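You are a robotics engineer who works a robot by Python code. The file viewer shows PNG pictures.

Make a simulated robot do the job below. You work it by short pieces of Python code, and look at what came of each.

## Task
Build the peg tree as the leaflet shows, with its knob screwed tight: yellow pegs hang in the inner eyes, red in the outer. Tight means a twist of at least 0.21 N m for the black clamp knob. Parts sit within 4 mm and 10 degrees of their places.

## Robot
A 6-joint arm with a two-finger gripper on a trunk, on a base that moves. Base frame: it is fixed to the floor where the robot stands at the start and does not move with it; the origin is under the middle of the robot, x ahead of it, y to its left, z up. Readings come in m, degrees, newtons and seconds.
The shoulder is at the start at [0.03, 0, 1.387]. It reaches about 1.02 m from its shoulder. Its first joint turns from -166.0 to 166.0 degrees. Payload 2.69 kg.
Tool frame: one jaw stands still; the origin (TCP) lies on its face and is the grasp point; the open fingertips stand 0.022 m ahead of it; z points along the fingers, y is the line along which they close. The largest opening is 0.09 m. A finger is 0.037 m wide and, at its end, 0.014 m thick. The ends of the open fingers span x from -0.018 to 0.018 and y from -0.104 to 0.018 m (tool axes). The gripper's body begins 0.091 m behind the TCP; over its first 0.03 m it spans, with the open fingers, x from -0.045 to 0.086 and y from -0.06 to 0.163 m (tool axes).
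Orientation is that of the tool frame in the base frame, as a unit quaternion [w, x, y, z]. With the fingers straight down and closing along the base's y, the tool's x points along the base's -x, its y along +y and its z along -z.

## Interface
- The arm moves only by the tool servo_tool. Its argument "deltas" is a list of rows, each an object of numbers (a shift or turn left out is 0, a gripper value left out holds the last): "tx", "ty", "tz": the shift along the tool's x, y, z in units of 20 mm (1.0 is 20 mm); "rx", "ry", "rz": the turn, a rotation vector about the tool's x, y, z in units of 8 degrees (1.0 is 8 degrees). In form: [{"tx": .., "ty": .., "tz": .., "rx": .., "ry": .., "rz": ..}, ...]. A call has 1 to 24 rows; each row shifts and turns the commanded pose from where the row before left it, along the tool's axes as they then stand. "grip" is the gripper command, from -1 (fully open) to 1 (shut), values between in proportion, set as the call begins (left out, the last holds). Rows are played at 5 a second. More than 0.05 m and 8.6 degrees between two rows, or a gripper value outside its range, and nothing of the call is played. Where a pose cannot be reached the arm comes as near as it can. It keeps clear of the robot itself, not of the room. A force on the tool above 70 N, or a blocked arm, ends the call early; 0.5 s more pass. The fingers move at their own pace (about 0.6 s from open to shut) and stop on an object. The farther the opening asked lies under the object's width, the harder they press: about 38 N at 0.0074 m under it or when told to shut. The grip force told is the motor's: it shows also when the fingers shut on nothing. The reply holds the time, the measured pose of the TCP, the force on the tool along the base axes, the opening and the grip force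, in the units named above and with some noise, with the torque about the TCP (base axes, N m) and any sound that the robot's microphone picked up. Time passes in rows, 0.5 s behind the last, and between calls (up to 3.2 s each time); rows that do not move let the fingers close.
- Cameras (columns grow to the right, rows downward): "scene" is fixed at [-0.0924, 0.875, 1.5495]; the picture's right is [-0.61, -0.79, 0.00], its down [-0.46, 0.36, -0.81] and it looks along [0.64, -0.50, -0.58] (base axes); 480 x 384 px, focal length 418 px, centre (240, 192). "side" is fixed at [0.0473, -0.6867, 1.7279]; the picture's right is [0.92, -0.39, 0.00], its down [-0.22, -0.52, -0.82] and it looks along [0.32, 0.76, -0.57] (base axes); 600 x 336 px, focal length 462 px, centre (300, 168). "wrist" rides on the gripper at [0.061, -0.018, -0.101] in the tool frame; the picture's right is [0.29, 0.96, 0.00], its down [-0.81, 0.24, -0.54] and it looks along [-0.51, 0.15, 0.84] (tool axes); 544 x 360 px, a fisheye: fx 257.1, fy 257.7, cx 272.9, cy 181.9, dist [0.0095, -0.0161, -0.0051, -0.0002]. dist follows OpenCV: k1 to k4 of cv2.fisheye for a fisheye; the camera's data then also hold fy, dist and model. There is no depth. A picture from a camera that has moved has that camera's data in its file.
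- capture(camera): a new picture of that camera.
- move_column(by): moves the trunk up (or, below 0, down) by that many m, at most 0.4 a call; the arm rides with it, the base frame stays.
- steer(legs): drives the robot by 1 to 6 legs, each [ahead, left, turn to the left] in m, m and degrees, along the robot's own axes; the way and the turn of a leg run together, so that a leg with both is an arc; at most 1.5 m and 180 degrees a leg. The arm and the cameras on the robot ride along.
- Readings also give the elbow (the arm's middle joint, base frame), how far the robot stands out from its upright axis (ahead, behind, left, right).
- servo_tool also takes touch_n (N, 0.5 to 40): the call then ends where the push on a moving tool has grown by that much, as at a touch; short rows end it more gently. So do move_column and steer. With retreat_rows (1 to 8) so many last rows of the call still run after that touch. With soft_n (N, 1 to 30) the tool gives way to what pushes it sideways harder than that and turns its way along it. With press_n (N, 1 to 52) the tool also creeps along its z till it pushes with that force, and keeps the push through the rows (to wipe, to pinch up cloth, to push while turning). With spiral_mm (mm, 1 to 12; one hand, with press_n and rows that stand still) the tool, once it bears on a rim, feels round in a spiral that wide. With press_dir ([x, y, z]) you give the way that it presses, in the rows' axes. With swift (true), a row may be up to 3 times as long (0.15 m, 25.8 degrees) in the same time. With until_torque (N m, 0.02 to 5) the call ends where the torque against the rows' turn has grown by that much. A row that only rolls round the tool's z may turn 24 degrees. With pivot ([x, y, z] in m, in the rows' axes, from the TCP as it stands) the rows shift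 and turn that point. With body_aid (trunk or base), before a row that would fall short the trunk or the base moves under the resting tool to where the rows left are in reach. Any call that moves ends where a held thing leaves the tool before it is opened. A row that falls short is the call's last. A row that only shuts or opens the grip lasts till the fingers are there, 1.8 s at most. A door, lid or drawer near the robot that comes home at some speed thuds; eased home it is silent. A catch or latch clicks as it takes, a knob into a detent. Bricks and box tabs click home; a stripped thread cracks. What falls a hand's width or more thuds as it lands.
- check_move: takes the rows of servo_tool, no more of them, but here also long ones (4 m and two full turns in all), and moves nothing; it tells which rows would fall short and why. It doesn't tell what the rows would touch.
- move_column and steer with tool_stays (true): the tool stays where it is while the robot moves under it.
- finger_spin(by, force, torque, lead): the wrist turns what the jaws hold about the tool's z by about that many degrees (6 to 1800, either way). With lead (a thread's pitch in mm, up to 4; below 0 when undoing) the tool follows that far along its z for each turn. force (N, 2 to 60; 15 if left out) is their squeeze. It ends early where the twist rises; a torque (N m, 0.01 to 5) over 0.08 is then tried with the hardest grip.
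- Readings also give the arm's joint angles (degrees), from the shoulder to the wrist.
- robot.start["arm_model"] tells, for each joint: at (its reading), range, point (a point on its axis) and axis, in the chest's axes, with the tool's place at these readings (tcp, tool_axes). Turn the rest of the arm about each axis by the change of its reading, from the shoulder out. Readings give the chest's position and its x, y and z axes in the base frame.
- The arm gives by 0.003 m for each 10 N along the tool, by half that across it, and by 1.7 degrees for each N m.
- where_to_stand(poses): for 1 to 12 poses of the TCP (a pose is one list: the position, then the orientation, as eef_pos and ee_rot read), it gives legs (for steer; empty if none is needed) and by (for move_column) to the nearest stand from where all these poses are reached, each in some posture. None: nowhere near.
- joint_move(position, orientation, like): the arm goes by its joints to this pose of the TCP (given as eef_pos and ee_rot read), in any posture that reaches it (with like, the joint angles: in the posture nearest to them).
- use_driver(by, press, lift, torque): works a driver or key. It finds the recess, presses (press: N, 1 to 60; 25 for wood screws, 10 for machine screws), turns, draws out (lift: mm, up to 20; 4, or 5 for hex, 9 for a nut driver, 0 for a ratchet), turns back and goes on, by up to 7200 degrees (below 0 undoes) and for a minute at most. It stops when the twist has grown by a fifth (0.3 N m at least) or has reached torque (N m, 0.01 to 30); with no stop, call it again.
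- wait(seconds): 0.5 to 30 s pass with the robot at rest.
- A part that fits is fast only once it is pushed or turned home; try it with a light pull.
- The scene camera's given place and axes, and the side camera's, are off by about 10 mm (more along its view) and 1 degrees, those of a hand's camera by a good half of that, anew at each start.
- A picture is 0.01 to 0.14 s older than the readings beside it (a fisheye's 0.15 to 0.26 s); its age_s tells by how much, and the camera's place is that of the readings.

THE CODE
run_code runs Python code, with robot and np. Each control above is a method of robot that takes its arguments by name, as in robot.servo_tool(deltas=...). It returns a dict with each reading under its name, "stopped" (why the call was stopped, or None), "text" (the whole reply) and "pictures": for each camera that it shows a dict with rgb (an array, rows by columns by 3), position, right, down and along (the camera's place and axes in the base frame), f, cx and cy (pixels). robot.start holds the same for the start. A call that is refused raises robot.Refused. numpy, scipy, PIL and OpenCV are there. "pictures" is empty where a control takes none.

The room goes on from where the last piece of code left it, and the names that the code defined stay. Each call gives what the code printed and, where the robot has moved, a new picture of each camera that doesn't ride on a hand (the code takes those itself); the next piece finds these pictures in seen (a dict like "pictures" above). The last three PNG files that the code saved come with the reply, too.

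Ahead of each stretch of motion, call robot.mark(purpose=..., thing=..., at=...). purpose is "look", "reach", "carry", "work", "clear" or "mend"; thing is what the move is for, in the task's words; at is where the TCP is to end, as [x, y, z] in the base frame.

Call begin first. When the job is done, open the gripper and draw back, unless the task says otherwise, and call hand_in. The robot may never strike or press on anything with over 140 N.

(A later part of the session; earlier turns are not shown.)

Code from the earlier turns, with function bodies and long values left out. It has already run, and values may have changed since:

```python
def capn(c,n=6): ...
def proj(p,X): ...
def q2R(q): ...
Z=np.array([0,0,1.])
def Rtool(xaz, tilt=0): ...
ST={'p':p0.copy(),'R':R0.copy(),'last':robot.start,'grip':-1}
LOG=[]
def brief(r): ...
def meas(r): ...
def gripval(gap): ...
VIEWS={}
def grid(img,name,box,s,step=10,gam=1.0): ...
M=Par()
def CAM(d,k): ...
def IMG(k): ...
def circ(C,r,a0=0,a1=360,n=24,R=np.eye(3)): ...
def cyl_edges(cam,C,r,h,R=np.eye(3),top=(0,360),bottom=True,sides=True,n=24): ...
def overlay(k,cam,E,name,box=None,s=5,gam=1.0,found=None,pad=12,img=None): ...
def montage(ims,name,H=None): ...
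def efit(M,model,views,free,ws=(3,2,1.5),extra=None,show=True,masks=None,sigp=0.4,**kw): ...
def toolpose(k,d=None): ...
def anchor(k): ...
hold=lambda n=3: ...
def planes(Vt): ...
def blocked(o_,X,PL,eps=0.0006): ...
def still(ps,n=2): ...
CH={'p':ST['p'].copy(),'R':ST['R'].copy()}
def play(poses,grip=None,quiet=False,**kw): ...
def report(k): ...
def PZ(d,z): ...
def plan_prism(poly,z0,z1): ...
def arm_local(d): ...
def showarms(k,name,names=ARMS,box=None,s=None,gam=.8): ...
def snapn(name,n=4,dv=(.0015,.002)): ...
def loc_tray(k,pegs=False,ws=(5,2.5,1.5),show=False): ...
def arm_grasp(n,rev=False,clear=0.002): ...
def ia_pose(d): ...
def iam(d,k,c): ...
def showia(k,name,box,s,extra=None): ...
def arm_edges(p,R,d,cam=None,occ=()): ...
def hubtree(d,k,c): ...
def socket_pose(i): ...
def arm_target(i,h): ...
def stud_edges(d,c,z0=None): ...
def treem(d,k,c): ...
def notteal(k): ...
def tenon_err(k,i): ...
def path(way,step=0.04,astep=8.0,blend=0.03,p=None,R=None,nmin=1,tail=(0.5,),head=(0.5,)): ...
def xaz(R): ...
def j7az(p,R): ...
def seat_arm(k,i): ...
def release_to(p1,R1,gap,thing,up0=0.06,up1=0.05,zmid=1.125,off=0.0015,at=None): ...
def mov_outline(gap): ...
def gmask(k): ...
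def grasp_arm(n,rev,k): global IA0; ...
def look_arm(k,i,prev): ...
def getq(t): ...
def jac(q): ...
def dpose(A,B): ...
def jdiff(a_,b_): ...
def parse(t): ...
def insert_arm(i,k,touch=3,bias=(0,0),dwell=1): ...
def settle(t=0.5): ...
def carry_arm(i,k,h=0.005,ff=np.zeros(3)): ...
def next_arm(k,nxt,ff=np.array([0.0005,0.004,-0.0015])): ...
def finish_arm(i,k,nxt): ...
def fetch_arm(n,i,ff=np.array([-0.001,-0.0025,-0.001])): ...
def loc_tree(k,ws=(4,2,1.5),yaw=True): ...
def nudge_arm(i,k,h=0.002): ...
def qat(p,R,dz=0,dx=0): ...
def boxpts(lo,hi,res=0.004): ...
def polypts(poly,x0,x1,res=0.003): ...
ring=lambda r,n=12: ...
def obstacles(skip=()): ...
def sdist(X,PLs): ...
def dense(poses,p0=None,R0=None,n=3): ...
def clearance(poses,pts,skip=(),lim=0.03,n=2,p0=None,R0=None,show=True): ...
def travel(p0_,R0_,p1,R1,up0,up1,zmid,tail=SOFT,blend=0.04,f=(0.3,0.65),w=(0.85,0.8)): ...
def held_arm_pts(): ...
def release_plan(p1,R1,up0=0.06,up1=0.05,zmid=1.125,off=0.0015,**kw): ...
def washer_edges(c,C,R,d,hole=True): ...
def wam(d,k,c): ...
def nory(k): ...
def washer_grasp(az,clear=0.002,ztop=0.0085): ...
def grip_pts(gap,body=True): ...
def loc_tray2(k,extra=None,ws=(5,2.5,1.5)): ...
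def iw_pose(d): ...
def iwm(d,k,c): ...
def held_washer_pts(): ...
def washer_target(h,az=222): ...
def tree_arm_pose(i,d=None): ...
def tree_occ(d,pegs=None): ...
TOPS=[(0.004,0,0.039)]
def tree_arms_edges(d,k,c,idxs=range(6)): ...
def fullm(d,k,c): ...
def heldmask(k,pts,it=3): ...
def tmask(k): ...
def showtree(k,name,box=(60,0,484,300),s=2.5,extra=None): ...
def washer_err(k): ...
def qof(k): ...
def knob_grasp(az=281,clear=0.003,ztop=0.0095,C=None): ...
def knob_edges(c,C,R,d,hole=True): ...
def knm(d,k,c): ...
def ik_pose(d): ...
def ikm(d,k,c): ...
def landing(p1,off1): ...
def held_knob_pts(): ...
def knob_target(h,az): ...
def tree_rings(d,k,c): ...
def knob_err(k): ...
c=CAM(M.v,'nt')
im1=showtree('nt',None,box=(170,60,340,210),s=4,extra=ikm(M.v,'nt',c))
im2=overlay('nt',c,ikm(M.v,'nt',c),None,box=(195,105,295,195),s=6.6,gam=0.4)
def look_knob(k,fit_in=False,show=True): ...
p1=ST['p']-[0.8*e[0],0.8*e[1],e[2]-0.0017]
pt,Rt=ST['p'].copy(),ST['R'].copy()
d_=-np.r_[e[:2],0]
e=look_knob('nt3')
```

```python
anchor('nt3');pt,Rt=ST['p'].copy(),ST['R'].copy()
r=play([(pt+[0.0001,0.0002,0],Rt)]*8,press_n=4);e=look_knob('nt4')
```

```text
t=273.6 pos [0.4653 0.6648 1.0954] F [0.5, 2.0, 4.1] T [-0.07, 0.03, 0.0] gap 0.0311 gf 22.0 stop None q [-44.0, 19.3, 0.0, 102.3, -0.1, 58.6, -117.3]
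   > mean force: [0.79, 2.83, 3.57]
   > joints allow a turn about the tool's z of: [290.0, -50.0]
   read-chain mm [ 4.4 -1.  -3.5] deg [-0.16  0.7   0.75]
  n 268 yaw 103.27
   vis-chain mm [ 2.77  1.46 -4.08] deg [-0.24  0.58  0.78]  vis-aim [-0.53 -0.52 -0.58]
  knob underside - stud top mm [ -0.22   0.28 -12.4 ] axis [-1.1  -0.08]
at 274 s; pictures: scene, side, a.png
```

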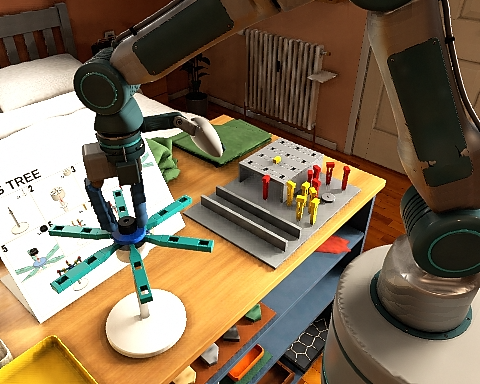

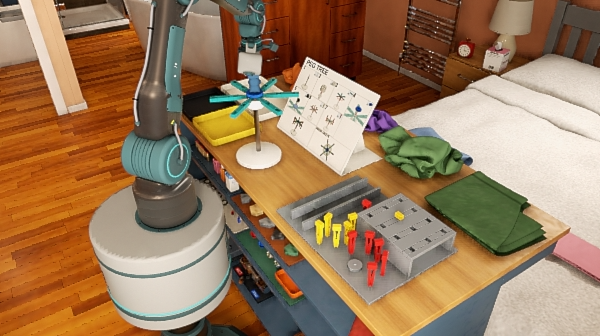

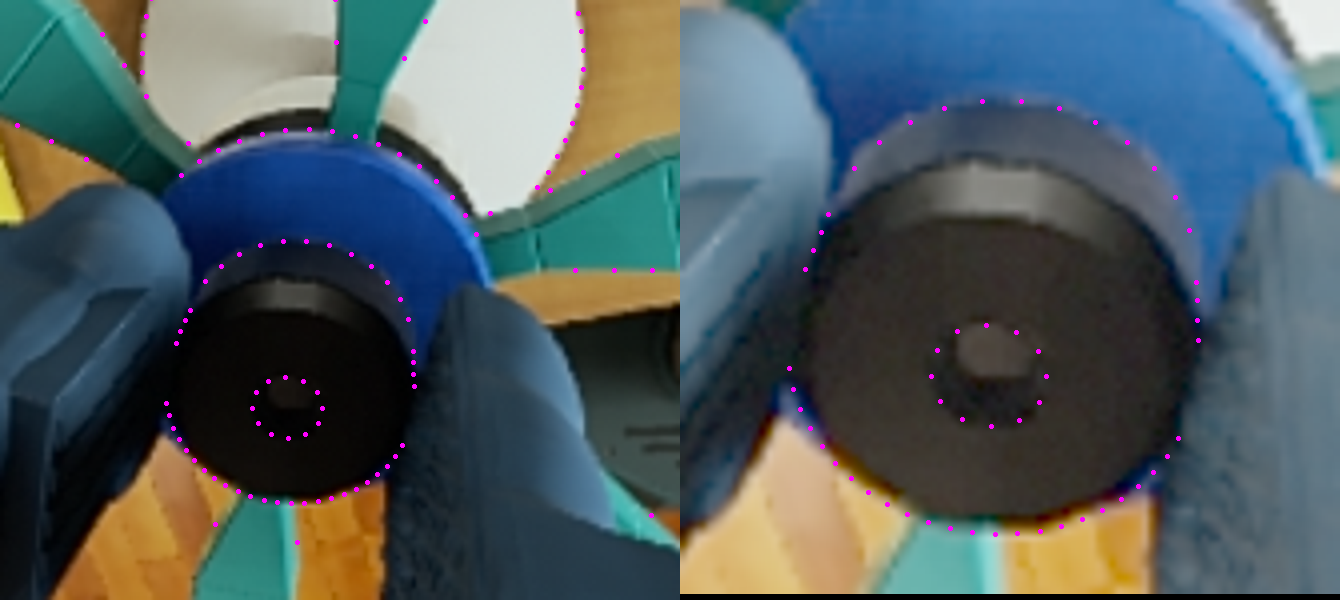

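```python
robot.mark(purpose='work',thing='screw the black clamp knob tight',at=[float(x) for x in ST['p']-0.006*Z])
def raw(**kw):
    m0=meas(ST['last']);p0_,R0_=ST['p'],ST['R'];r=robot.servo_tool(**kw);track(r,m0,p0_,R0_);return r
def track(r,m0,p0_,R0_):
    ST['last']=r;LOG.append(r['text']);m1=meas(r);ST['p']=p0_+m1[0]-m0[0];ST['R']=m1[1]@m0[1].T@R0_
    CH['p']=CH['p']+m1[0]-m0[0];CH['R']=m1[1]@m0[1].T@CH['R'];brief(r)
anchor('nt4');piv=[float(x) for x in (M.v['ik'][0],M.v['ik'][1],0.02)]
rows=[dict(rz=a/8) for a in [6,12]+[16]*15+[10,4]]+[dict()]*2
try:
    r=raw(deltas=rows,pivot=piv,press_n=3,soft_n=2,until_torque=0.15)
except robot.Refused as ex:
    print('refused',ex)
else:
    e=look_knob('nt5',fit_in=True)
```

```text
refused row 2 steps farther than a row can; nothing moved
at 274 s; pictures: scene, side
```

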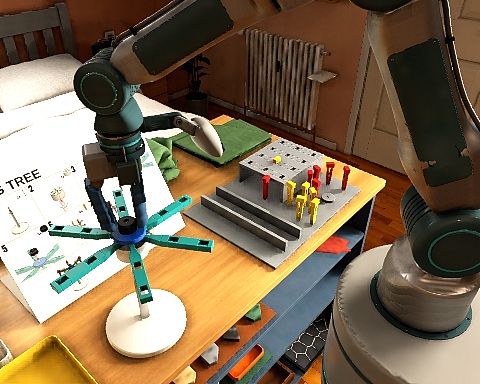

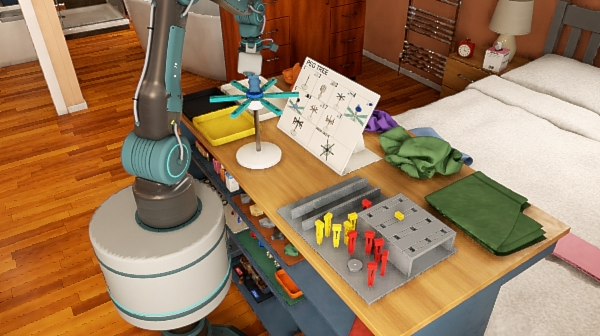

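```python
rows=[dict(rz=a/8) for a in [4]+[8.4]*20+[6,2]]+[dict()]
try:
    r=raw(deltas=rows,pivot=piv,press_n=3,soft_n=2,until_torque=0.15)
except robot.Refused as ex:
    print('refused',ex)
else:
    settle();print(ST['last']['text']);e=look_knob('nt5',fit_in=True)
```

```text
t=278.6 pos [0.4724 0.697  1.0934] F [0.2, 1.6, 1.7] T [0.03, -0.08, 0.02] gap 0.0311 gf 21.3 stop None q [-45.9, 22.7, 0.0, 97.1, -0.1, 60.3, 64.4]
   > joints allow a turn about the tool's z of: [100.0, -230.0]
time_s: 279.1
eef_pos: [0.4724, 0.697, 1.0935]
ee_rot: [-0.002, 0.157, 0.988, -0.002]
contact_force: [0.9, 1.8, 1.1]
mean force: [1.31, 2.0, 1.4]
wrist_torque: [0.01, -0.12, -0.03]
finger_gap: 0.0311
grip_force: 21.0
joint angles: [-45.8, 22.7, 0.0, 97.1, 0.0, 60.3, 64.2]
elbow: [0.2301, 0.4459, 1.4858]
trunk travel left (down, up): [-0.195, 0.345]
robot x, y, heading: [0.068, 0.3077, 0.3]
stands out: [0.509, 0.27, 0.562, 0.27]
chest position: [0.0692, 0.3089, 1.1253]
chest axes: [[1.0, 0.0044, -0.0023], [-0.0044, 1.0, -0.002], [0.0022, 0.002, 1.0]]
  n 264 yaw 103.12
   vis-chain mm [ 1.98 -0.15 -2.6 ] deg [-0.09 -0.74  0.94]  vis-aim [-0.79 -1.61  1.49]
  ik [-0.0013 -0.0155  0.0273  0.0266  0.0324]
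  knob underside - stud top mm [ -0.81   0.32 -12.86] axis [2.32 1.22]
at 279 s; pictures: scene, side, a.png
```

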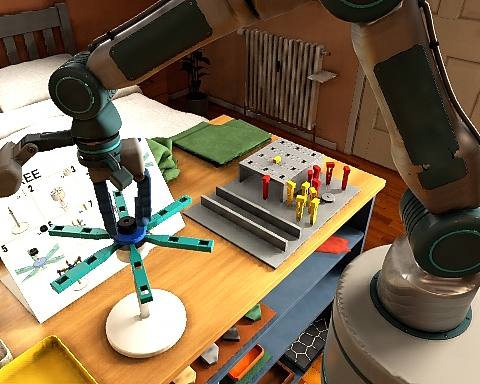

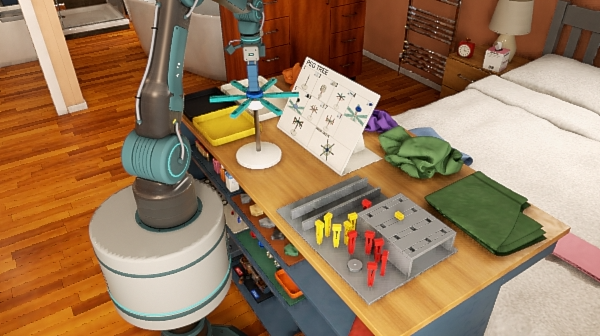

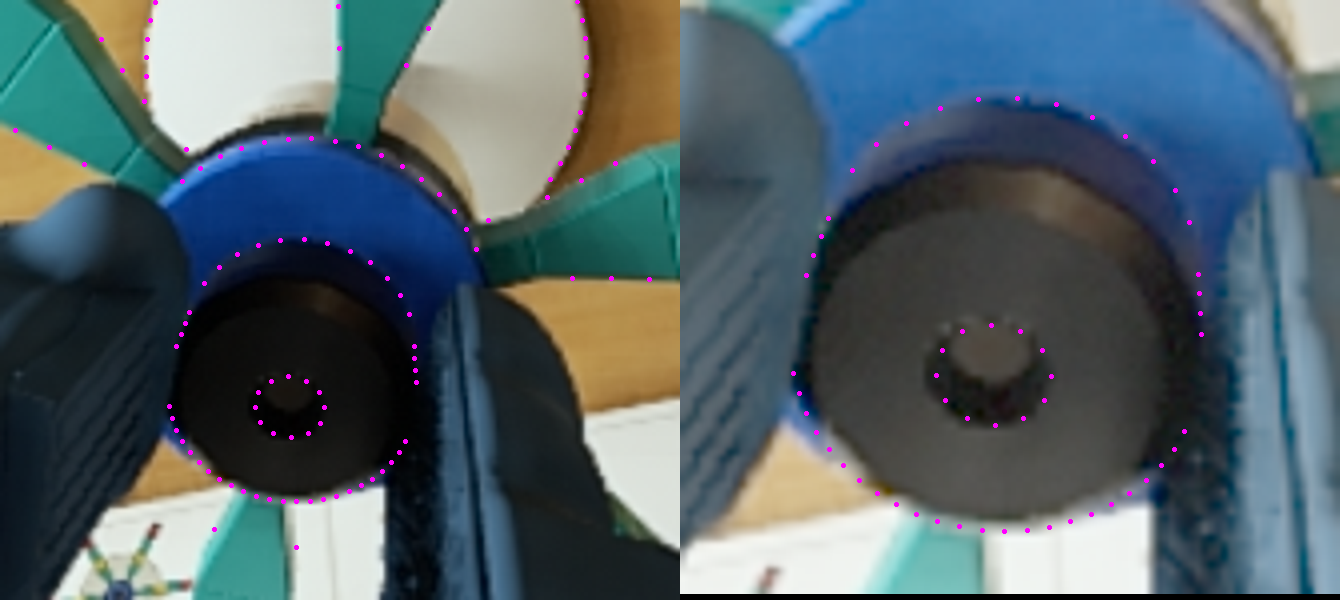

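```python
m0=meas(ST['last']);p0_,R0_=ST['p'],ST['R']
r=robot.finger_spin(by=720,force=15,torque=0.32,lead=1.25);track(r,m0,p0_,R0_);print(r['text']);settle()
M.add('kh',[-0.013],[0.005])
def kom(d,k,c):
    C=PZ(d,d['stud'][1]+d['kh'][0]);r,h,rh,ch=d['kz'];return knob_edges(c,C,np.eye(3),d)
def look_on(k):
    v=snapn(k,6,(.002,.0015));v['held']=[held_knob_pts()*[1.15,1,1]];v['on_tree']={}
    F=efit(M,fullm,[k],['dv_'+k,'pyaw'],ws=(6,3,1.5),masks=tmask,thr=5,show=False);print('  n',int(F[k][2].sum()),'yaw',np.round(np.degrees(M.v['pyaw']),2));report(k)
    M.add('kh',M.v['kh'],[0.005]);F=efit(M,kom,[k],['kh'],ws=(3,2,1.5),masks=gmask,thr=2,show=False);pt,Rt=toolpose(k)
    print('  knob underside - stud top',np.round(M.v['kh']*1000,2),' in tool',np.round(Rt.T@(PZ(M.v,M.v['stud'][1]+M.v['kh'][0])-pt)*1000,1),'tool z axis',np.round(Rt[:2,2]*57.3,2));c=CAM(M.v,k)
    montage([showtree(k,None,box=(170,60,340,210),s=4,extra=kom(M.v,k,c)),overlay(k,c,kom(M.v,k,c),None,box=(190,105,290,195),s=6.6,gam=0.4)],'/tmp/a.png')
look_on('ns1')
```

```text
t=306.2 pos [0.4879 0.6907 1.0982] F [0.5, 0.4, -0.1] T [-0.01, 0.0, -0.01] gap 0.0002 gf 28.9 stop the grip shut on nothing q [-44.1, 23.4, 0.0, 95.3, 0.1, 61.3, 156.3]
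   > fingers rolled: 62.0
   > strokes: 3
   > stopped: the grip shut on nothing
time_s: 306.2
eef_pos: [0.4879, 0.6907, 1.0982]
ee_rot: [-0.001, 0.829, 0.559, -0.002]
contact_force: [0.5, 0.4, -0.1]
wrist_torque: [-0.01, 0.0, -0.01]
finger_gap: 0.0002
grip_force: 28.9
joint angles: [-44.1, 23.4, 0.0, 95.3, 0.1, 61.3, 156.3]
elbow: [0.2389, 0.4453, 1.484]
trunk travel left (down, up): [-0.195, 0.345]
robot x, y, heading: [0.0679, 0.3077, 0.3]
stands out: [0.595, 0.27, 0.469, 0.27]
chest position: [0.0692, 0.3087, 1.1252]
chest axes: [[1.0, 0.0045, -0.0023], [-0.0045, 1.0, -0.0018], [0.0023, 0.0018, 1.0]]
fingers rolled: 62.0
strokes: 3
stopped: the grip shut on nothing
  n 243 yaw 102.44
   vis-chain mm [ 5.38  1.75 -3.62] deg [-0.59 -0.06  0.98]  vis-aim [2.61 0.29 0.46]
  knob underside - stud top [-12.4]  in tool [-18.5 -15.8  30.5] tool z axis [-0.22 -0.05]
at 307 s; pictures: scene, side, a.png
```

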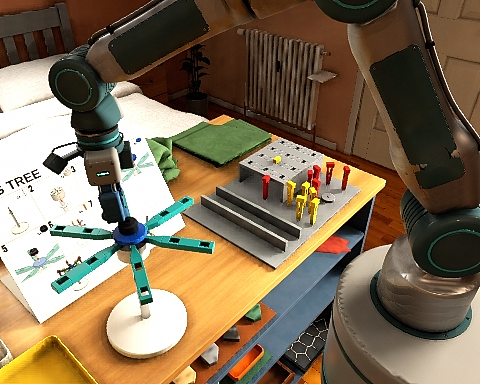

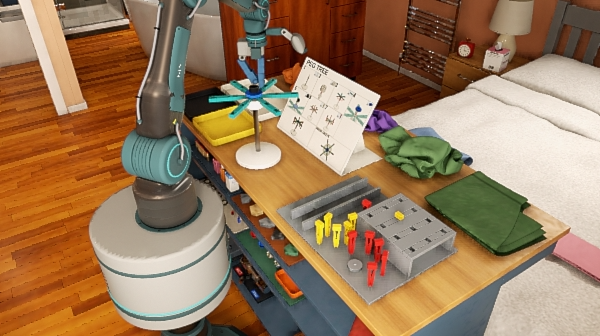

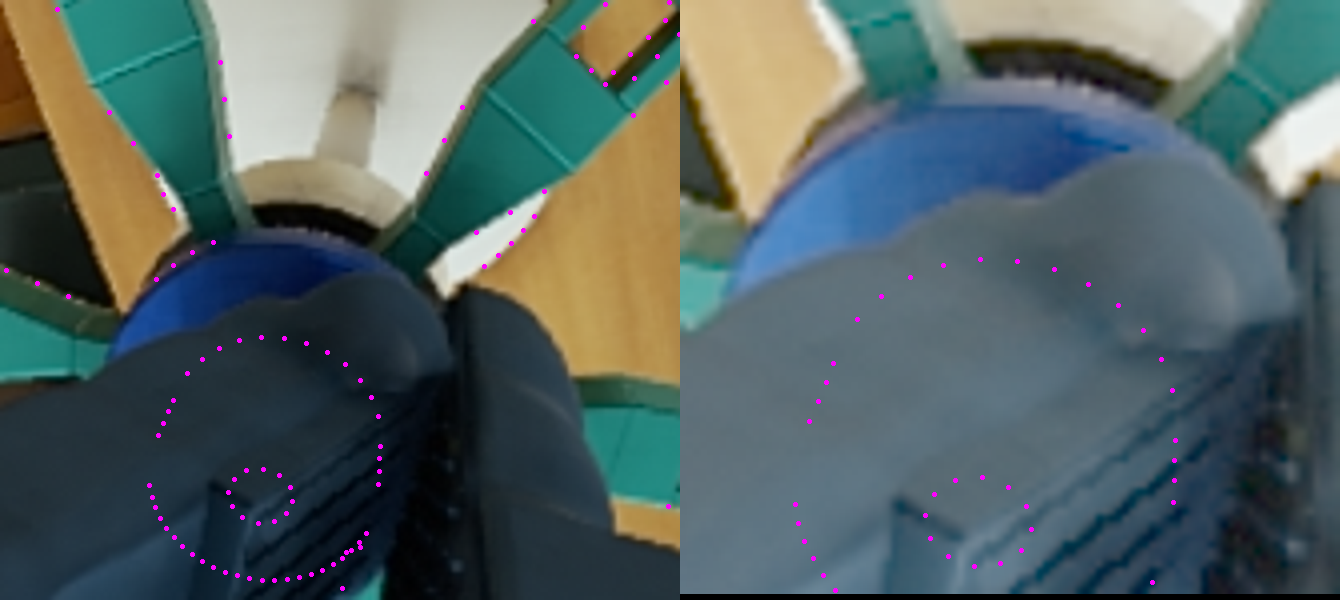

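```python
ps_=capn('scene',6);pd_=capn('side',6)
a=grid(ps_['rgb'],'/tmp/t.png',(85,165,175,275),7,gam=0.8);b=grid(pd_['rgb'],'/tmp/t.png',(215,35,300,125),8.5,gam=0.8);montage([a,b],'/tmp/t.png')
grid(IMG('ns1'),'/tmp/a.png',(0,0,544,360),2,gam=0.6)
print('dv',M.v['dv_ns1']*1000,M.v['dv_nt5']*1000,M.v['dv_nt4']*1000)
for k in ('nt4','nt5','ns1'): print(k,(toolpose(k)[0]-VIEWS[k]['tool'][0])*1000)
```

```text
dv [ 1.5857  1.4623 -0.3316 -1.5789 -1.1195  0.1019] [-1.7364  1.7593  0.0554 -1.8155 -0.3682  0.0534] [-1.6226  0.4994 -0.1528 -1.5133 -2.2005 -0.0172]
nt4 [-1.6248  2.4827 -0.6113]
nt5 [-2.4136  0.8737  0.7745]
ns1 [1.0846 3.1715 0.1524]
at 307 s; pictures: t.png, a.png
```

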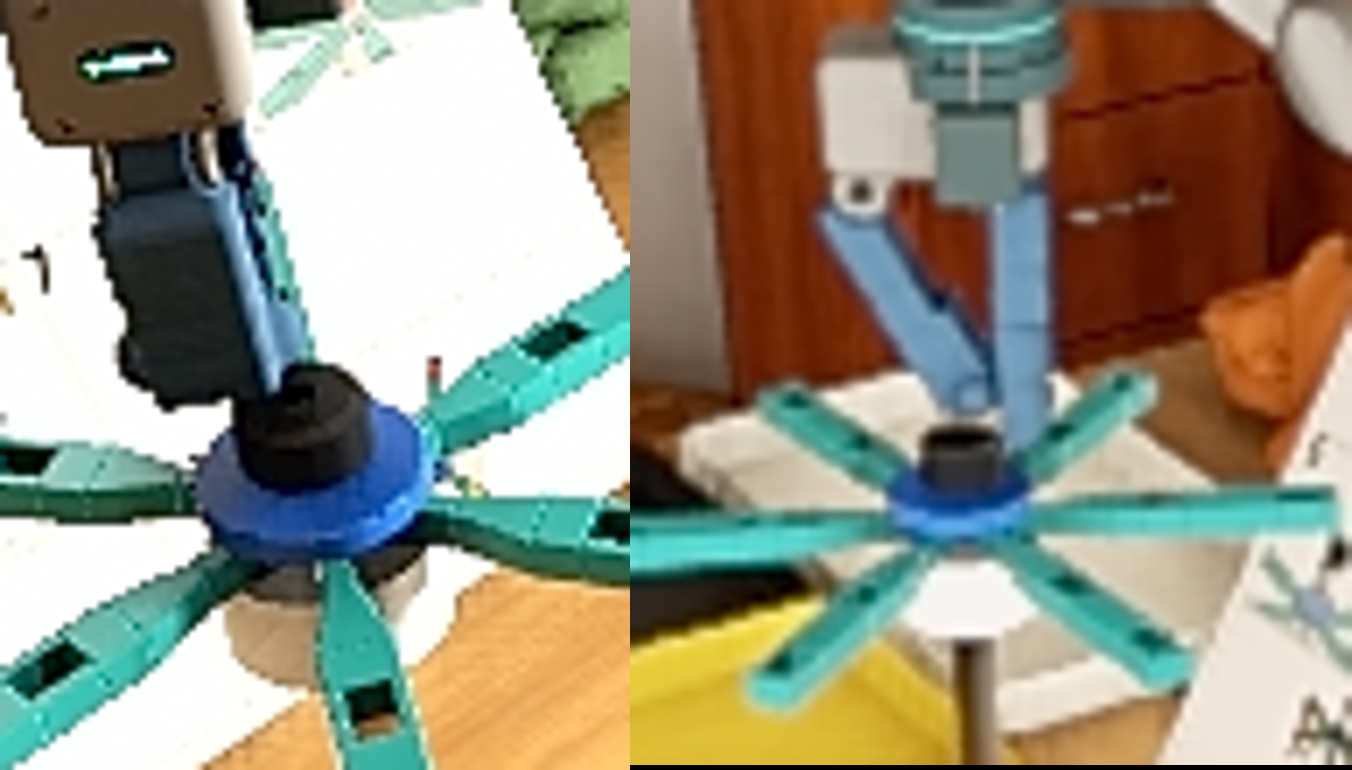

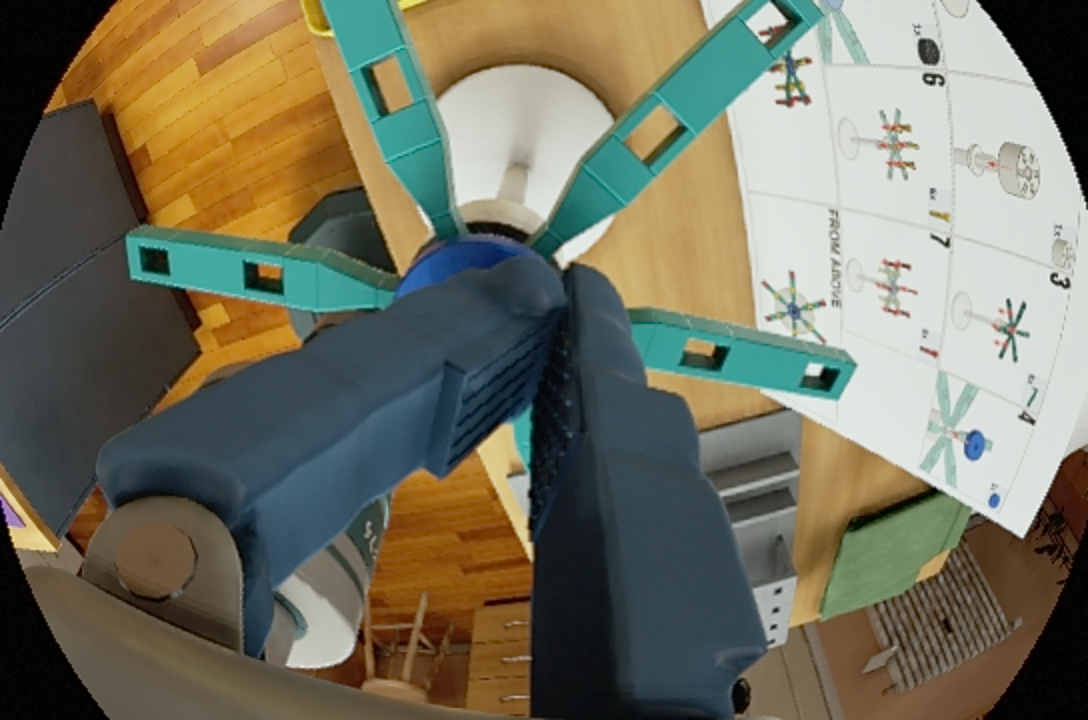

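```python
anchor('ns1');pt,Rt=ST['p'].copy(),ST['R'].copy();a0=j7az(pt,Rt);a1=a0+304;print(a0,a1)
ax=lambda:PZ(M.v,0)[:2]
R1=Rtool(a1);p1=np.r_[ax()-(R1@[0,-0.0185,0])[:2],1.113]
robot.mark(purpose='mend',thing='grip the black clamp knob anew',at=[float(p1[0]),float(p1[1]),1.086])
R0=Rtool(a0)
r=play([(pt+0.0015*Rt[:,1]+0.004*Z,Rt),(pt+0.002*Rt[:,1]+0.012*Z,R0),(0.5*(pt+p1)*[1,1,0]+1.113*Z,R0),(p1,R0)],quiet=True)
angs=np.array([8,18]+[23.5]*11+[13,6.5]);angs*=304/angs.sum()
rows=[dict(rz=-a/8) for a in angs]+[dict()]*2
r=robot.servo_tool(deltas=rows,grip=gripval(0.039));ST['last']=r;LOG.append(r['text']);ST['R']=R1;CH['R']=CH['R']@R0.T@R1;brief(r);settle()
M.v['kh']=np.array([-0.0135])
def look_on(k,near=True):
    v=snapn(k,6,(.003,.0015));v['held']=[];v['on_tree']={};TOPS[:]=[(0.0287,0.012,0.0197),(0.0172,0.02,0.039+M.v['kh'][0]+0.0165)]
    F=efit(M,fullm,[k],['dv_'+k,'pyaw'],ws=(6,3,1.5),masks=tmask,thr=5,show=False);print('  n',int(F[k][2].sum()),'yaw',np.round(np.degrees(M.v['pyaw']),2),'vis-read',np.round((toolpose(k)[0]-v['tool'][0])*1000,1));report(k)
    M.add('kh',M.v['kh'],[0.005]);F=efit(M,kom,[k],['kh'],ws=(3,2,1.5),masks=gmask,thr=2,show=False);pt,Rt=toolpose(k);pin=Rt.T@(PZ(M.v,M.v['stud'][1]+M.v['kh'][0])-pt)
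    print('  knob underside - stud top',np.round(M.v['kh']*1000,2),' in tool',np.round(pin*1000,1),'tool z axis',np.round(Rt[:2,2]*57.3,2));c=CAM(M.v,k)
    uv=proj(c,PZ(M.v,1.078));box=(int(uv[0]-50),int(uv[1]-45),int(uv[0]+50),int(uv[1]+45))
    montage([showtree(k,None,box=(170,50,340,200),s=4,extra=kom(M.v,k,c)),overlay(k,c,kom(M.v,k,c),None,box=box,s=6.6,gam=0.4)],'/tmp/a.png');return pin
pin=look_on('ns2')
```

```text
67.9597893347838 371.9597893347838
t=311.5 pos [0.4699 0.6617 1.1134] F [0.5, -0.8, 0.4] T [0.0, -0.01, 0.01] gap 0.0389 gf 0.0 stop None q [-43.1, 18.1, 0.0, 100.9, 0.3, 60.7, -148.9]
   > mean force: [0.17, -0.1, -0.14]
   > joints allow a turn about the tool's z of: [320.0, -20.0]
  n 278 yaw 102.4 vis-read [1.4 2.7 0.4]
   vis-chain mm [ 6.23  1.92 -2.49] deg [-0.19  0.04  1.02]  vis-aim [0.37 0.32 0.84]
  knob underside - stud top [-13.8]  in tool [ -0.4 -17.9  47.8] tool z axis [-0.1  0.4]
at 312 s; pictures: scene, side, a.png
```

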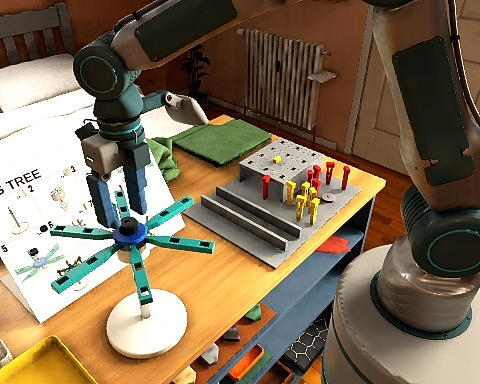

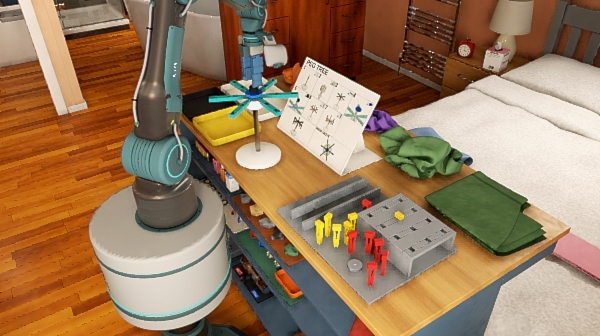

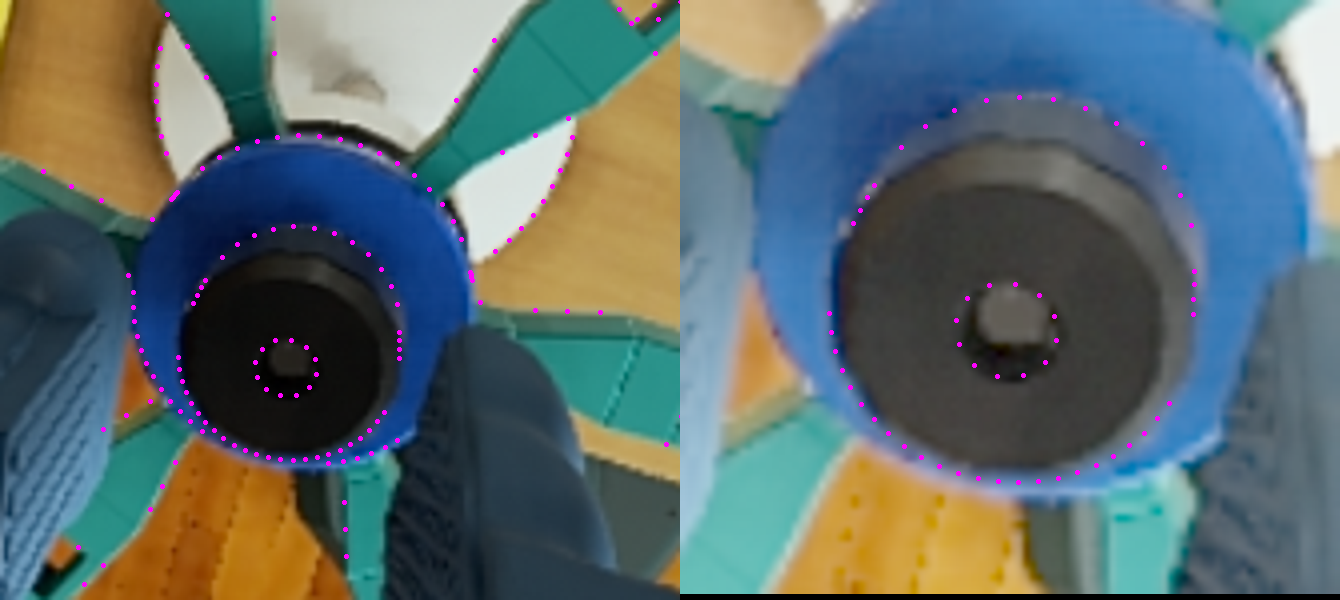

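```python
M.v['post']=M.v['post']-np.array([0.003,0.0012]);M.v['dv_ns2'][:2]-=np.array([0.003,0.0012])
ZG=1.0872
def regrip(k,ZG=ZG,ycl=-0.0172,grip=0.026):
    anchor(k);pt,Rt=ST['p'].copy(),ST['R'].copy();R1=Rtool(xaz(Rt));p1=np.r_[ax()-(R1@[0,ycl,0])[:2],ZG]
    way=[(np.r_[p1[:2],pt[2]-0.3*(pt[2]-ZG)],R1),(p1,R1)] if pt[2]-ZG>0.006 else [(p1,R1)]
    r=play(path(way,step=0.007,blend=0.002),touch_n=5,quiet=True)
    if r['stopped']: brief(r);return None
    r=raw(deltas=[dict()]*5,grip=gripval(grip),soft_n=1.5);ST['grip']=gripval(grip);return r
def stroke(deg,piv,tq=0.12,press=2):
    n=int(np.ceil((deg-8)/8.4));a=np.array([4]+[8.4]*n+[4]);a*=deg/a.sum()
    return raw(deltas=[dict(rz=x/8) for x in a],pivot=piv,press_n=press,soft_n=2,until_torque=tq)
robot.mark(purpose='work',thing='screw the black clamp knob tight',at=[float(ax()[0]),float(ax()[1]),ZG])
r=regrip('ns2');pin=look_on('ns3')
if r and r['finger_gap']>0.028:
    piv=[float(pin[0]),float(np.clip(pin[1],-0.0162,-0.0152)),0.015]
    r=stroke(155,piv)
    if not r['stopped']: r=stroke(155,piv)
    settle();pin=look_on('ns4')
```

```text
t=315.3 pos [0.4704 0.664  1.0864] F [-1.2, 0.1, -0.3] T [0.0, -0.04, 0.05] gap 0.0322 gf 28.9 stop None q [-43.6, 20.1, 0.0, 102.4, -0.4, 57.6, -148.0]
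   > mean force: [0.17, 2.32, 0.77]
   > joints allow a turn about the tool's z of: [320.0, -20.0]
  n 232 yaw 102.43 vis-read [-2.5  2.3  0.4]
   vis-chain mm [ 2.63  2.46 -3.7 ] deg [-0.44  0.02  1.08]  vis-aim [-0.57  1.84 -1.21]
  knob underside - stud top [-13.35]  in tool [ -0.5 -15.3  20.1] tool z axis [ 0.03 -0.36]
t=321.0 pos [0.4558 0.6927 1.0851] F [1.9, 4.1, 2.4] T [0.02, -0.03, 0.1] gap 0.0322 gf 30.0 stop None q [-46.6, 21.3, 0.0, 100.7, 0.4, 57.9, 9.2]
   > joints allow a turn about the tool's z of: [160.0, -180.0]
t=325.4 pos [0.4812 0.6739 1.0855] F [0.9, -4.1, 1.6] T [0.06, 0.02, 0.1] gap 0.0322 gf 28.9 stop None q [-43.4, 21.8, 0.0, 99.9, 0.0, 58.0, 159.7]
   > joints allow a turn about the tool's z of: [10.0, -330.0]
  n 246 yaw 102.36 vis-read [-2.9  1.  -0.2]
   vis-chain mm [ 2.21  1.12 -4.34] deg [-0.38 -0.33  1.03]  vis-aim [-0.99  0.5  -1.85]
  knob underside - stud top [-15.03]  in tool [ -0.7 -15.4  20.3] tool z axis [-0.02 -0.05]
at 326 s; pictures: scene, side, a.png
```

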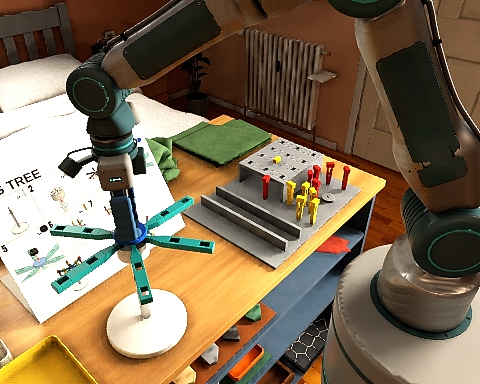

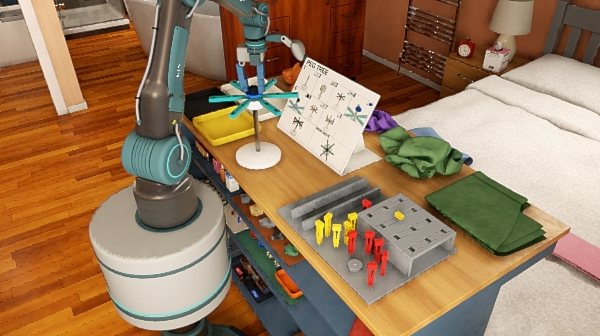

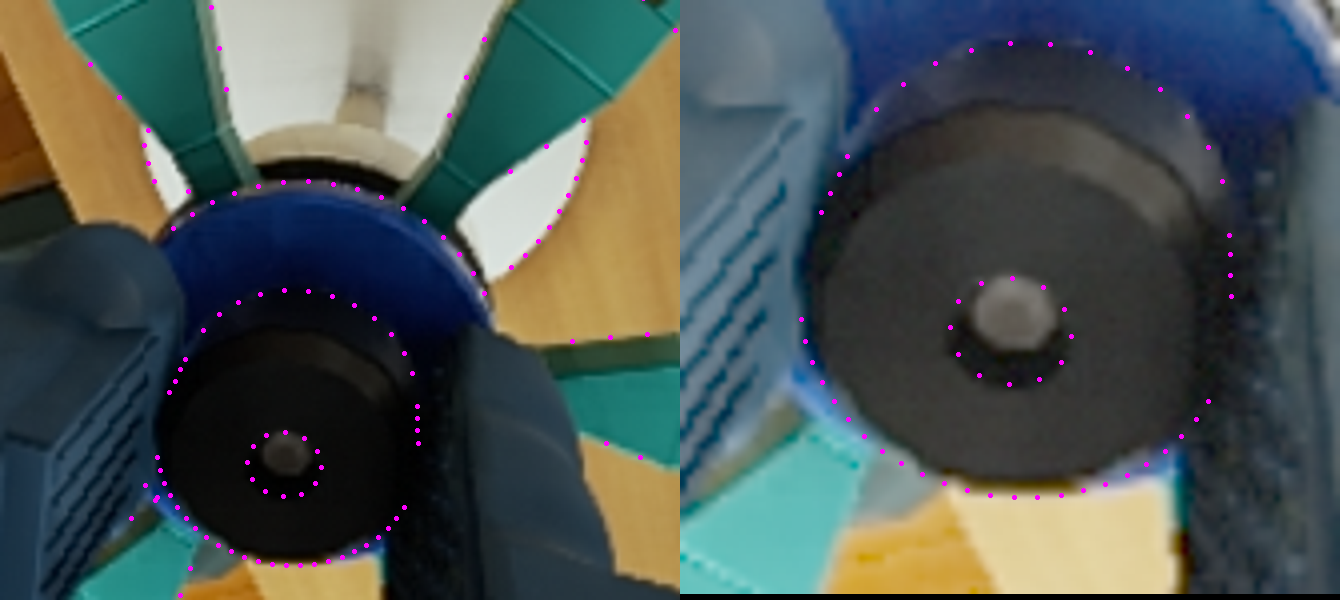

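```python
def wind_back(k,deg,ZG=ZG):
    anchor(k);pt,Rt=ST['p'].copy(),ST['R'].copy();a0=xaz(Rt);n=int(np.ceil((deg-8)/8.4));w=np.array([0,4]+[8.4]*n+[4]);A=a0+np.cumsum(w)*deg/w.sum()
    ys=np.full(len(A),-0.020);ys[:3]=[-0.0156,-0.018,-0.0195];ys[-3:]=[-0.0195,-0.0187,-0.018]
    zs=np.full(len(A),ZG);zs[0]=pt[2];zs[1]=0.5*(pt[2]+ZG)
    ps=[(np.r_[ax()-(Rtool(a)@[0,y,0])[:2],z],Rtool(a)) for a,y,z in zip(A,ys,zs)];ps[0]=(pt,Rt)
    r=play(hold(1),grip=gripval(0.042),quiet=True);r=play(still(ps[1:],1),touch_n=5);settle();return r
def cycle(k,nm,deg=310):
    r=wind_back(k,deg)
    if r['stopped']: return None
    pin=look_on(nm+'a');r=regrip(nm+'a',ycl=-0.0166)
    if r is None or r['finger_gap']<0.028: return None
    pin=look_on(nm+'b');piv=[float(pin[0]),float(np.clip(pin[1],-0.0162,-0.0152)),0.015]
    r=stroke(deg/2,piv,tq=0.14)
    if not r['stopped']: r=stroke(deg/2,piv,tq=0.14)
    settle();pin=look_on(nm+'c');return r
r=cycle('ns4','n5')
```

```text
t=335.0 pos [0.4698 0.6608 1.0879] F [0.5, 1.2, -0.9] T [0.03, 0.01, 0.02] gap 0.0419 gf 0.0 stop None q [-43.3, 19.6, 0.0, 103.0, 0.1, 57.0, -150.8]
   > joints allow a turn about the tool's z of: [320.0, -20.0]
   read-chain mm [ 3.7 -1.8 -3.6] deg [-0.03 -0.41  1.32]
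  n 255 yaw 102.35 vis-read [-2.   3.2 -0.1]
   vis-chain mm [ 1.75  1.65 -3.84] deg [-0.13 -0.37  1.15]  vis-aim [-0.66  0.7   0.48]
  knob underside - stud top [-14.42]  in tool [  0.5 -17.1  22.2] tool z axis [0.03 0.25]
t=337.9 pos [0.4701 0.663  1.0852] F [-1.4, -0.1, 0.9] T [-0.01, -0.03, 0.0] gap 0.0322 gf 29.5 stop None q [-43.5, 20.0, 0.0, 102.5, 0.0, 57.3, -150.3]
   > mean force: [-0.8, 1.8, 1.21]
   > joints allow a turn about the tool's z of: [320.0, -20.0]
  n 238 yaw 102.35 vis-read [-2.4  3.2  1.7]
   vis-chain mm [ 1.35  3.04 -4.26] deg [-0.62  0.    1.24]  vis-aim [-0.39  1.39 -0.42]
  knob underside - stud top [-14.28]  in tool [  0.3 -15.2  21.2] tool z axis [-0.07 -0.1 ]
t=344.2 pos [0.4567 0.6936 1.0864] F [2.1, 2.1, 2.6] T [0.06, 0.03, 0.07] gap 0.0322 gf 29.4 stop None q [-46.7, 21.3, 0.0, 100.6, 0.1, 58.0, 6.4]
   > joints allow a turn about the tool's z of: [160.0, -180.0]
t=348.6 pos [0.4812 0.6737 1.0856] F [0.9, -6.7, 2.4] T [0.06, -0.03, 0.1] gap 0.0322 gf 29.6 stop None q [-43.6, 22.1, 0.0, 99.6, -0.3, 58.2, 154.6]
   > joints allow a turn about the tool's z of: [10.0, -320.0]
  n 229 yaw 102.33 vis-read [-2.6  2.  -0.2]
   vis-chain mm [ 1.21  1.88 -6.12] deg [-0.43 -0.5   1.16]  vis-aim [-0.53  0.22 -2.28]
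  knob underside - stud top [-15.85]  in tool [ -0.  -15.5  21.2] tool z axis [ 0.17 -0.39]
at 349 s; pictures: scene, side, a.png
```

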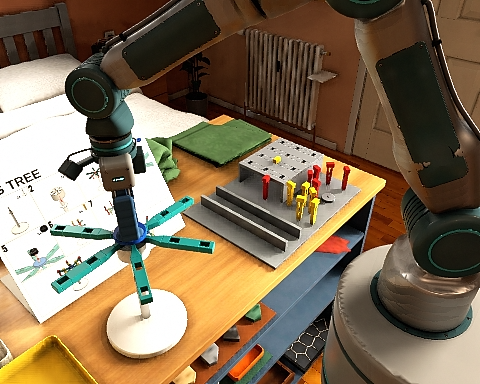

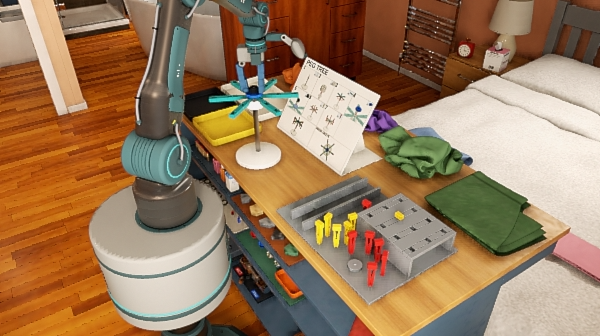

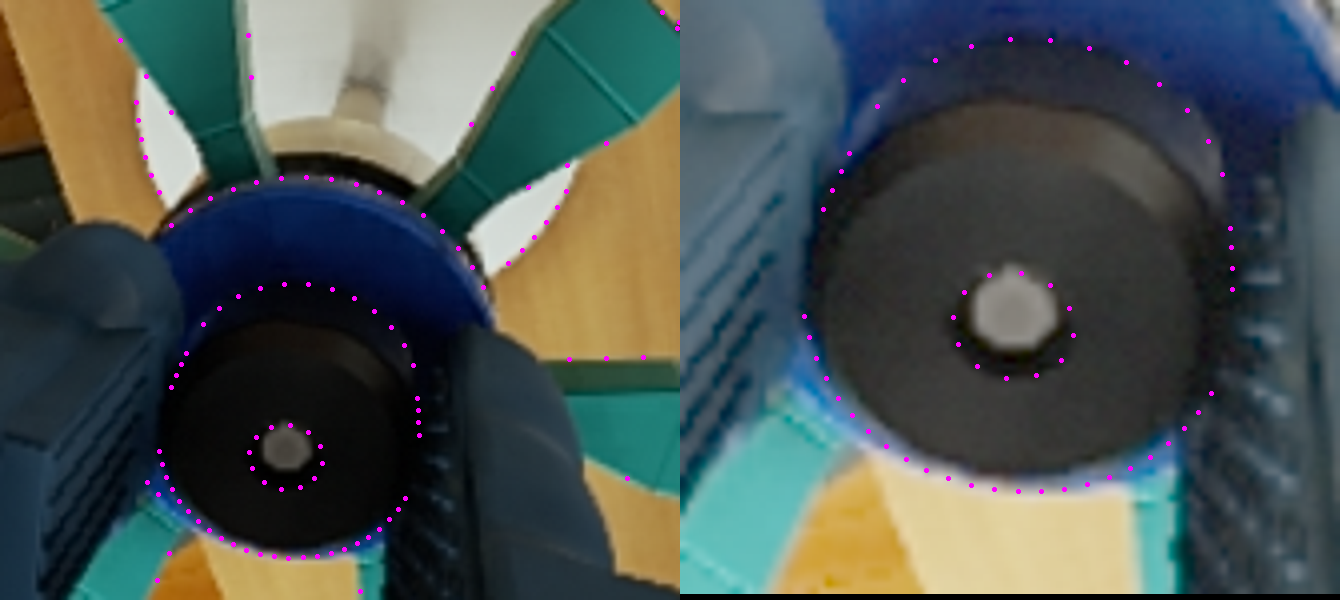

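```python
def stroke(deg,piv,tq=0.12,press=2):
    n=int(np.ceil((deg-8)/8.4));a=np.array([4]+[8.4]*n+[4]);a*=deg/a.sum()
    r=raw(deltas=[dict(rz=x/8) for x in a],pivot=piv,press_n=press,soft_n=1.5,until_torque=tq);axis_torque(r,piv);return r
def axis_torque(r,piv):
    R=q2R(r['ee_rot']);F=np.array(r.get('mean force',r['contact_force']));T=np.array(r['wrist_torque']);t=T-np.cross(R@piv,F);print('   twist about the knob',round(t[2],3),'F tool',np.round(R.T@F,1));return t[2]
def cycle(k,nm,deg=310):
    r=wind_back(k,deg)
    if r['stopped']: return None
    pin=look_on(nm+'a');r=regrip(nm+'a',ycl=-0.0163)
    if r is None or r['finger_gap']<0.028: return None
    pin=look_on(nm+'b');piv=[float(pin[0]),-0.0163,0.015]
    r=stroke(deg/2,piv,tq=0.14)
    if not r['stopped']: r=stroke(deg/2,piv,tq=0.14)
    settle();pin=look_on(nm+'c');return r
r=cycle('n5c','n6')
```

```text
t=359.4 pos [0.4745 0.6633 1.0872] F [-0.1, -0.9, 0.2] T [0.0, 0.03, -0.01] gap 0.0423 gf 0.1 stop None q [-43.0, 20.2, 0.0, 102.1, 0.3, 57.6, -156.7]
   > joints allow a turn about the tool's z of: [320.0, -10.0]
   read-chain mm [ 5.8  1.  -6.1] deg [-0.47 -0.27  1.52]
  n 278 yaw 102.18 vis-read [-2.9  1.6 -0. ]
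   vis-chain mm [ 2.88  2.62 -6.05] deg [-0.3  -0.21  1.2 ]  vis-aim [1.45 0.91 0.05]
  knob underside - stud top [-15.21]  in tool [ -1.6 -17.5  22.6] tool z axis [-0.29  0.13]
t=362.2 pos [0.4717 0.6638 1.0872] F [0.9, 1.5, 1.3] T [0.01, -0.02, 0.01] gap 0.0326 gf 37.4 stop None q [-43.6, 19.9, 0.0, 102.6, -0.5, 57.1, -155.4]
   > mean force: [-0.09, 1.83, 1.2]
   > joints allow a turn about the tool's z of: [320.0, -10.0]
  n 258 yaw 102.28 vis-read [-2.6  2.7  0.2]
   vis-chain mm [ 3.06  2.55 -7.31] deg [-0.29 -0.54  1.25]  vis-aim [ 0.2  -0.03 -1.24]
  knob underside - stud top [-15.61]  in tool [  0.1 -15.4  22.9] tool z axis [ 0.37 -0.2 ]
t=367.0 pos [0.4558 0.6927 1.0872] F [1.5, 0.3, 2.5] T [0.04, -0.04, 0.04] gap 0.0326 gf 37.4 stop None q [-46.6, 21.5, 0.0, 100.3, 0.5, 58.7, 2.6]
   > joints allow a turn about the tool's z of: [170.0, -170.0]
   twist about the knob 0.019 F tool [-1.3 -0.8 -2.5]
t=371.4 pos [0.4817 0.674  1.0859] F [0.5, -1.8, 4.6] T [0.01, 0.0, 0.04] gap 0.0326 gf 37.4 stop None q [-43.4, 21.7, 0.0, 100.1, -0.1, 57.6, 154.4]
   > joints allow a turn about the tool's z of: [10.0, -320.0]
   twist about the knob 0.016 F tool [-1.5  1.1 -4.6]
  n 233 yaw 102.39 vis-read [-3.   1.6 -0. ]
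   vis-chain mm [ 2.68  1.48 -7.5 ] deg [ 0.32 -0.64  1.33]  vis-aim [-0.18 -1.1  -1.44]
  knob underside - stud top [-15.58]  in tool [ -0.2 -15.6  21.4] tool z axis [0.36 0.12]
at 372 s; pictures: scene, side, a.png
```

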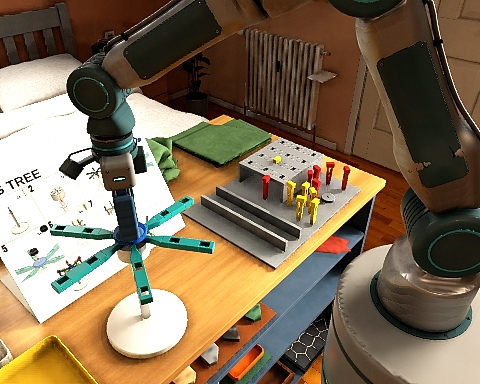

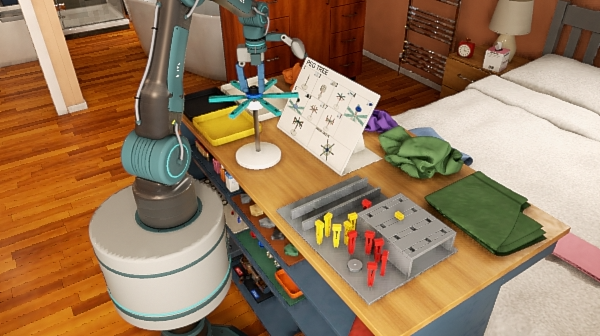

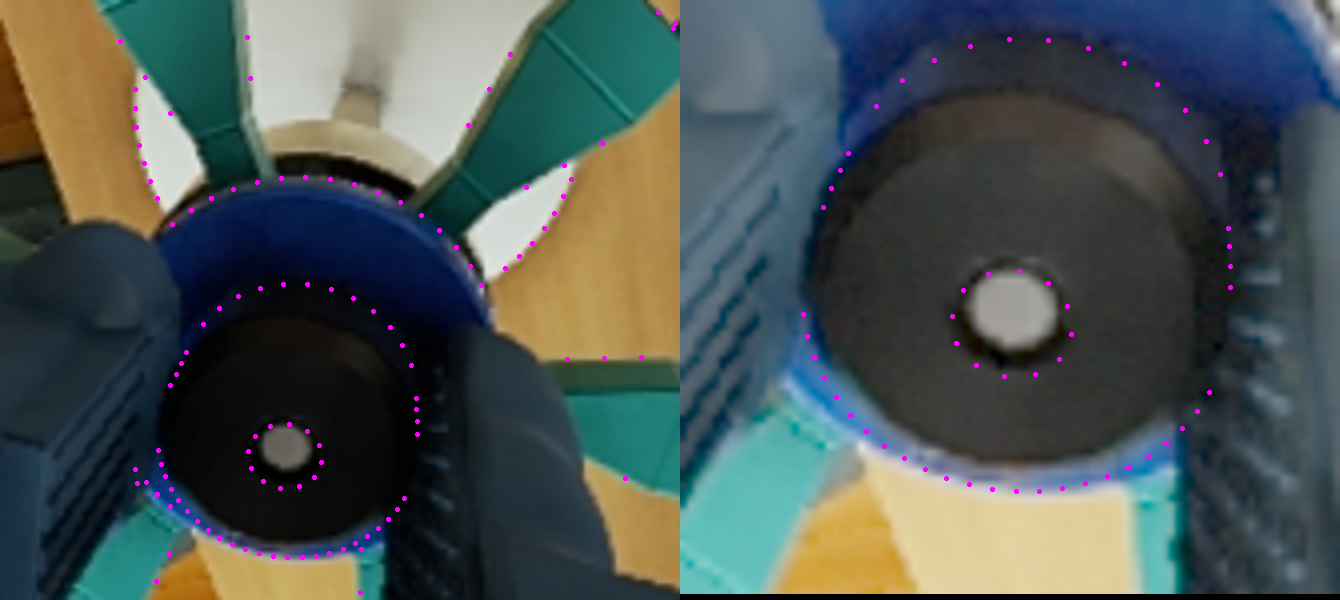

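```python
M.v['kh']=np.array([-0.0175])
def cycle(k,nm,deg=310):
    r=wind_back(k,deg)
    if r['stopped']: return None
    pin=look_on(nm+'a');r=regrip(nm+'a',ycl=-0.0163)
    if r is None or r['finger_gap']<0.028: return None
    pin=look_on(nm+'b');piv[:]=[float(pin[0]),-0.0163,0.015]
    r=stroke(deg/2,piv,tq=0.10)
    if not r['stopped'] and axis_torque(r,piv)<0.08: r=stroke(deg/2,piv,tq=0.10)
    settle();axis_torque(ST['last'],piv);pin=look_on(nm+'c');return r
r=cycle('n6c','n7')
```

```text
t=382.1 pos [0.4724 0.6622 1.086 ] F [1.6, 0.1, 0.4] T [0.0, -0.01, 0.03] gap 0.0416 gf 0.0 stop None q [-43.1, 20.2, 0.0, 102.3, 0.0, 57.4, -156.0]
   > joints allow a turn about the tool's z of: [320.0, -10.0]
   read-chain mm [ 5.2 -0.5 -8.9] deg [ 0.3  -0.53  1.5 ]
  n 278 yaw 102.24 vis-read [-1.6  2.8  0.2]
   vis-chain mm [ 3.5   2.18 -8.66] deg [ 0.26 -0.51  1.22]  vis-aim [ 0.56  0.91 -1.  ]
  knob underside - stud top [-16.91]  in tool [ -0.8 -17.3  23.1] tool z axis [-0.13 -0.06]
t=384.8 pos [0.4719 0.6642 1.0866] F [0.8, 3.1, 1.1] T [0.01, -0.02, 0.0] gap 0.0321 gf 29.7 stop None q [-43.4, 19.9, 0.0, 102.6, 0.0, 57.0, -155.6]
   > mean force: [-0.32, 2.42, 0.63]
   > joints allow a turn about the tool's z of: [320.0, -10.0]
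  n 263 yaw 102.18 vis-read [-2.7  2.7  1. ]
   vis-chain mm [ 2.66  1.03 -8.55] deg [ 0.13 -0.54  1.14]  vis-aim [-0.82 -1.12  0.12]
  knob underside - stud top [-16.82]  in tool [ -0.2 -15.   24.5] tool z axis [0.21 0.14]
t=389.2 pos [0.4552 0.6914 1.0855] F [-0.6, -1.0, 4.5] T [-0.11, 0.05, 0.01] gap 0.0321 gf 29.2 stop None q [-46.6, 21.4, 0.0, 100.4, 0.3, 58.5, 3.6]
   > joints allow a turn about the tool's z of: [170.0, -170.0]
   twist about the knob 0.028 F tool [ 1.1 -0.3 -4.5]
   twist about the knob 0.028 F tool [ 1.1 -0.3 -4.5]
t=393.7 pos [0.4815 0.6747 1.0861] F [-2.1, 0.8, 2.1] T [0.03, 0.01, -0.11] gap 0.0321 gf 29.5 stop stopped in row 20: the torque grew by the amount asked; the commanded pose is now the measured one q [-43.4, 21.6, 0.0, 100.1, -0.1, 57.4, 151.2]
   > joints allow a turn about the tool's z of: [20.0, -320.0]
   > stopped in row 20: the torque grew by the amount asked; the commanded pose is now the measured one
   twist about the knob -0.108 F tool [ 0.2 -2.2 -2.1]
   twist about the knob -0.146 F tool [ 0.2 -1.4 -1.2]
  n 238 yaw 102.28 vis-read [-2.9  2.1 -1.7]
   vis-chain mm [  2.57   0.44 -11.23] deg [ 0.35 -0.16  1.37]  vis-aim [-0.91 -1.71 -2.56]
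  knob underside - stud top [-17.18]  in tool [ -0.5 -15.3  21.5] tool z axis [0.51 0.26]
at 394 s; pictures: scene, side, a.png
```

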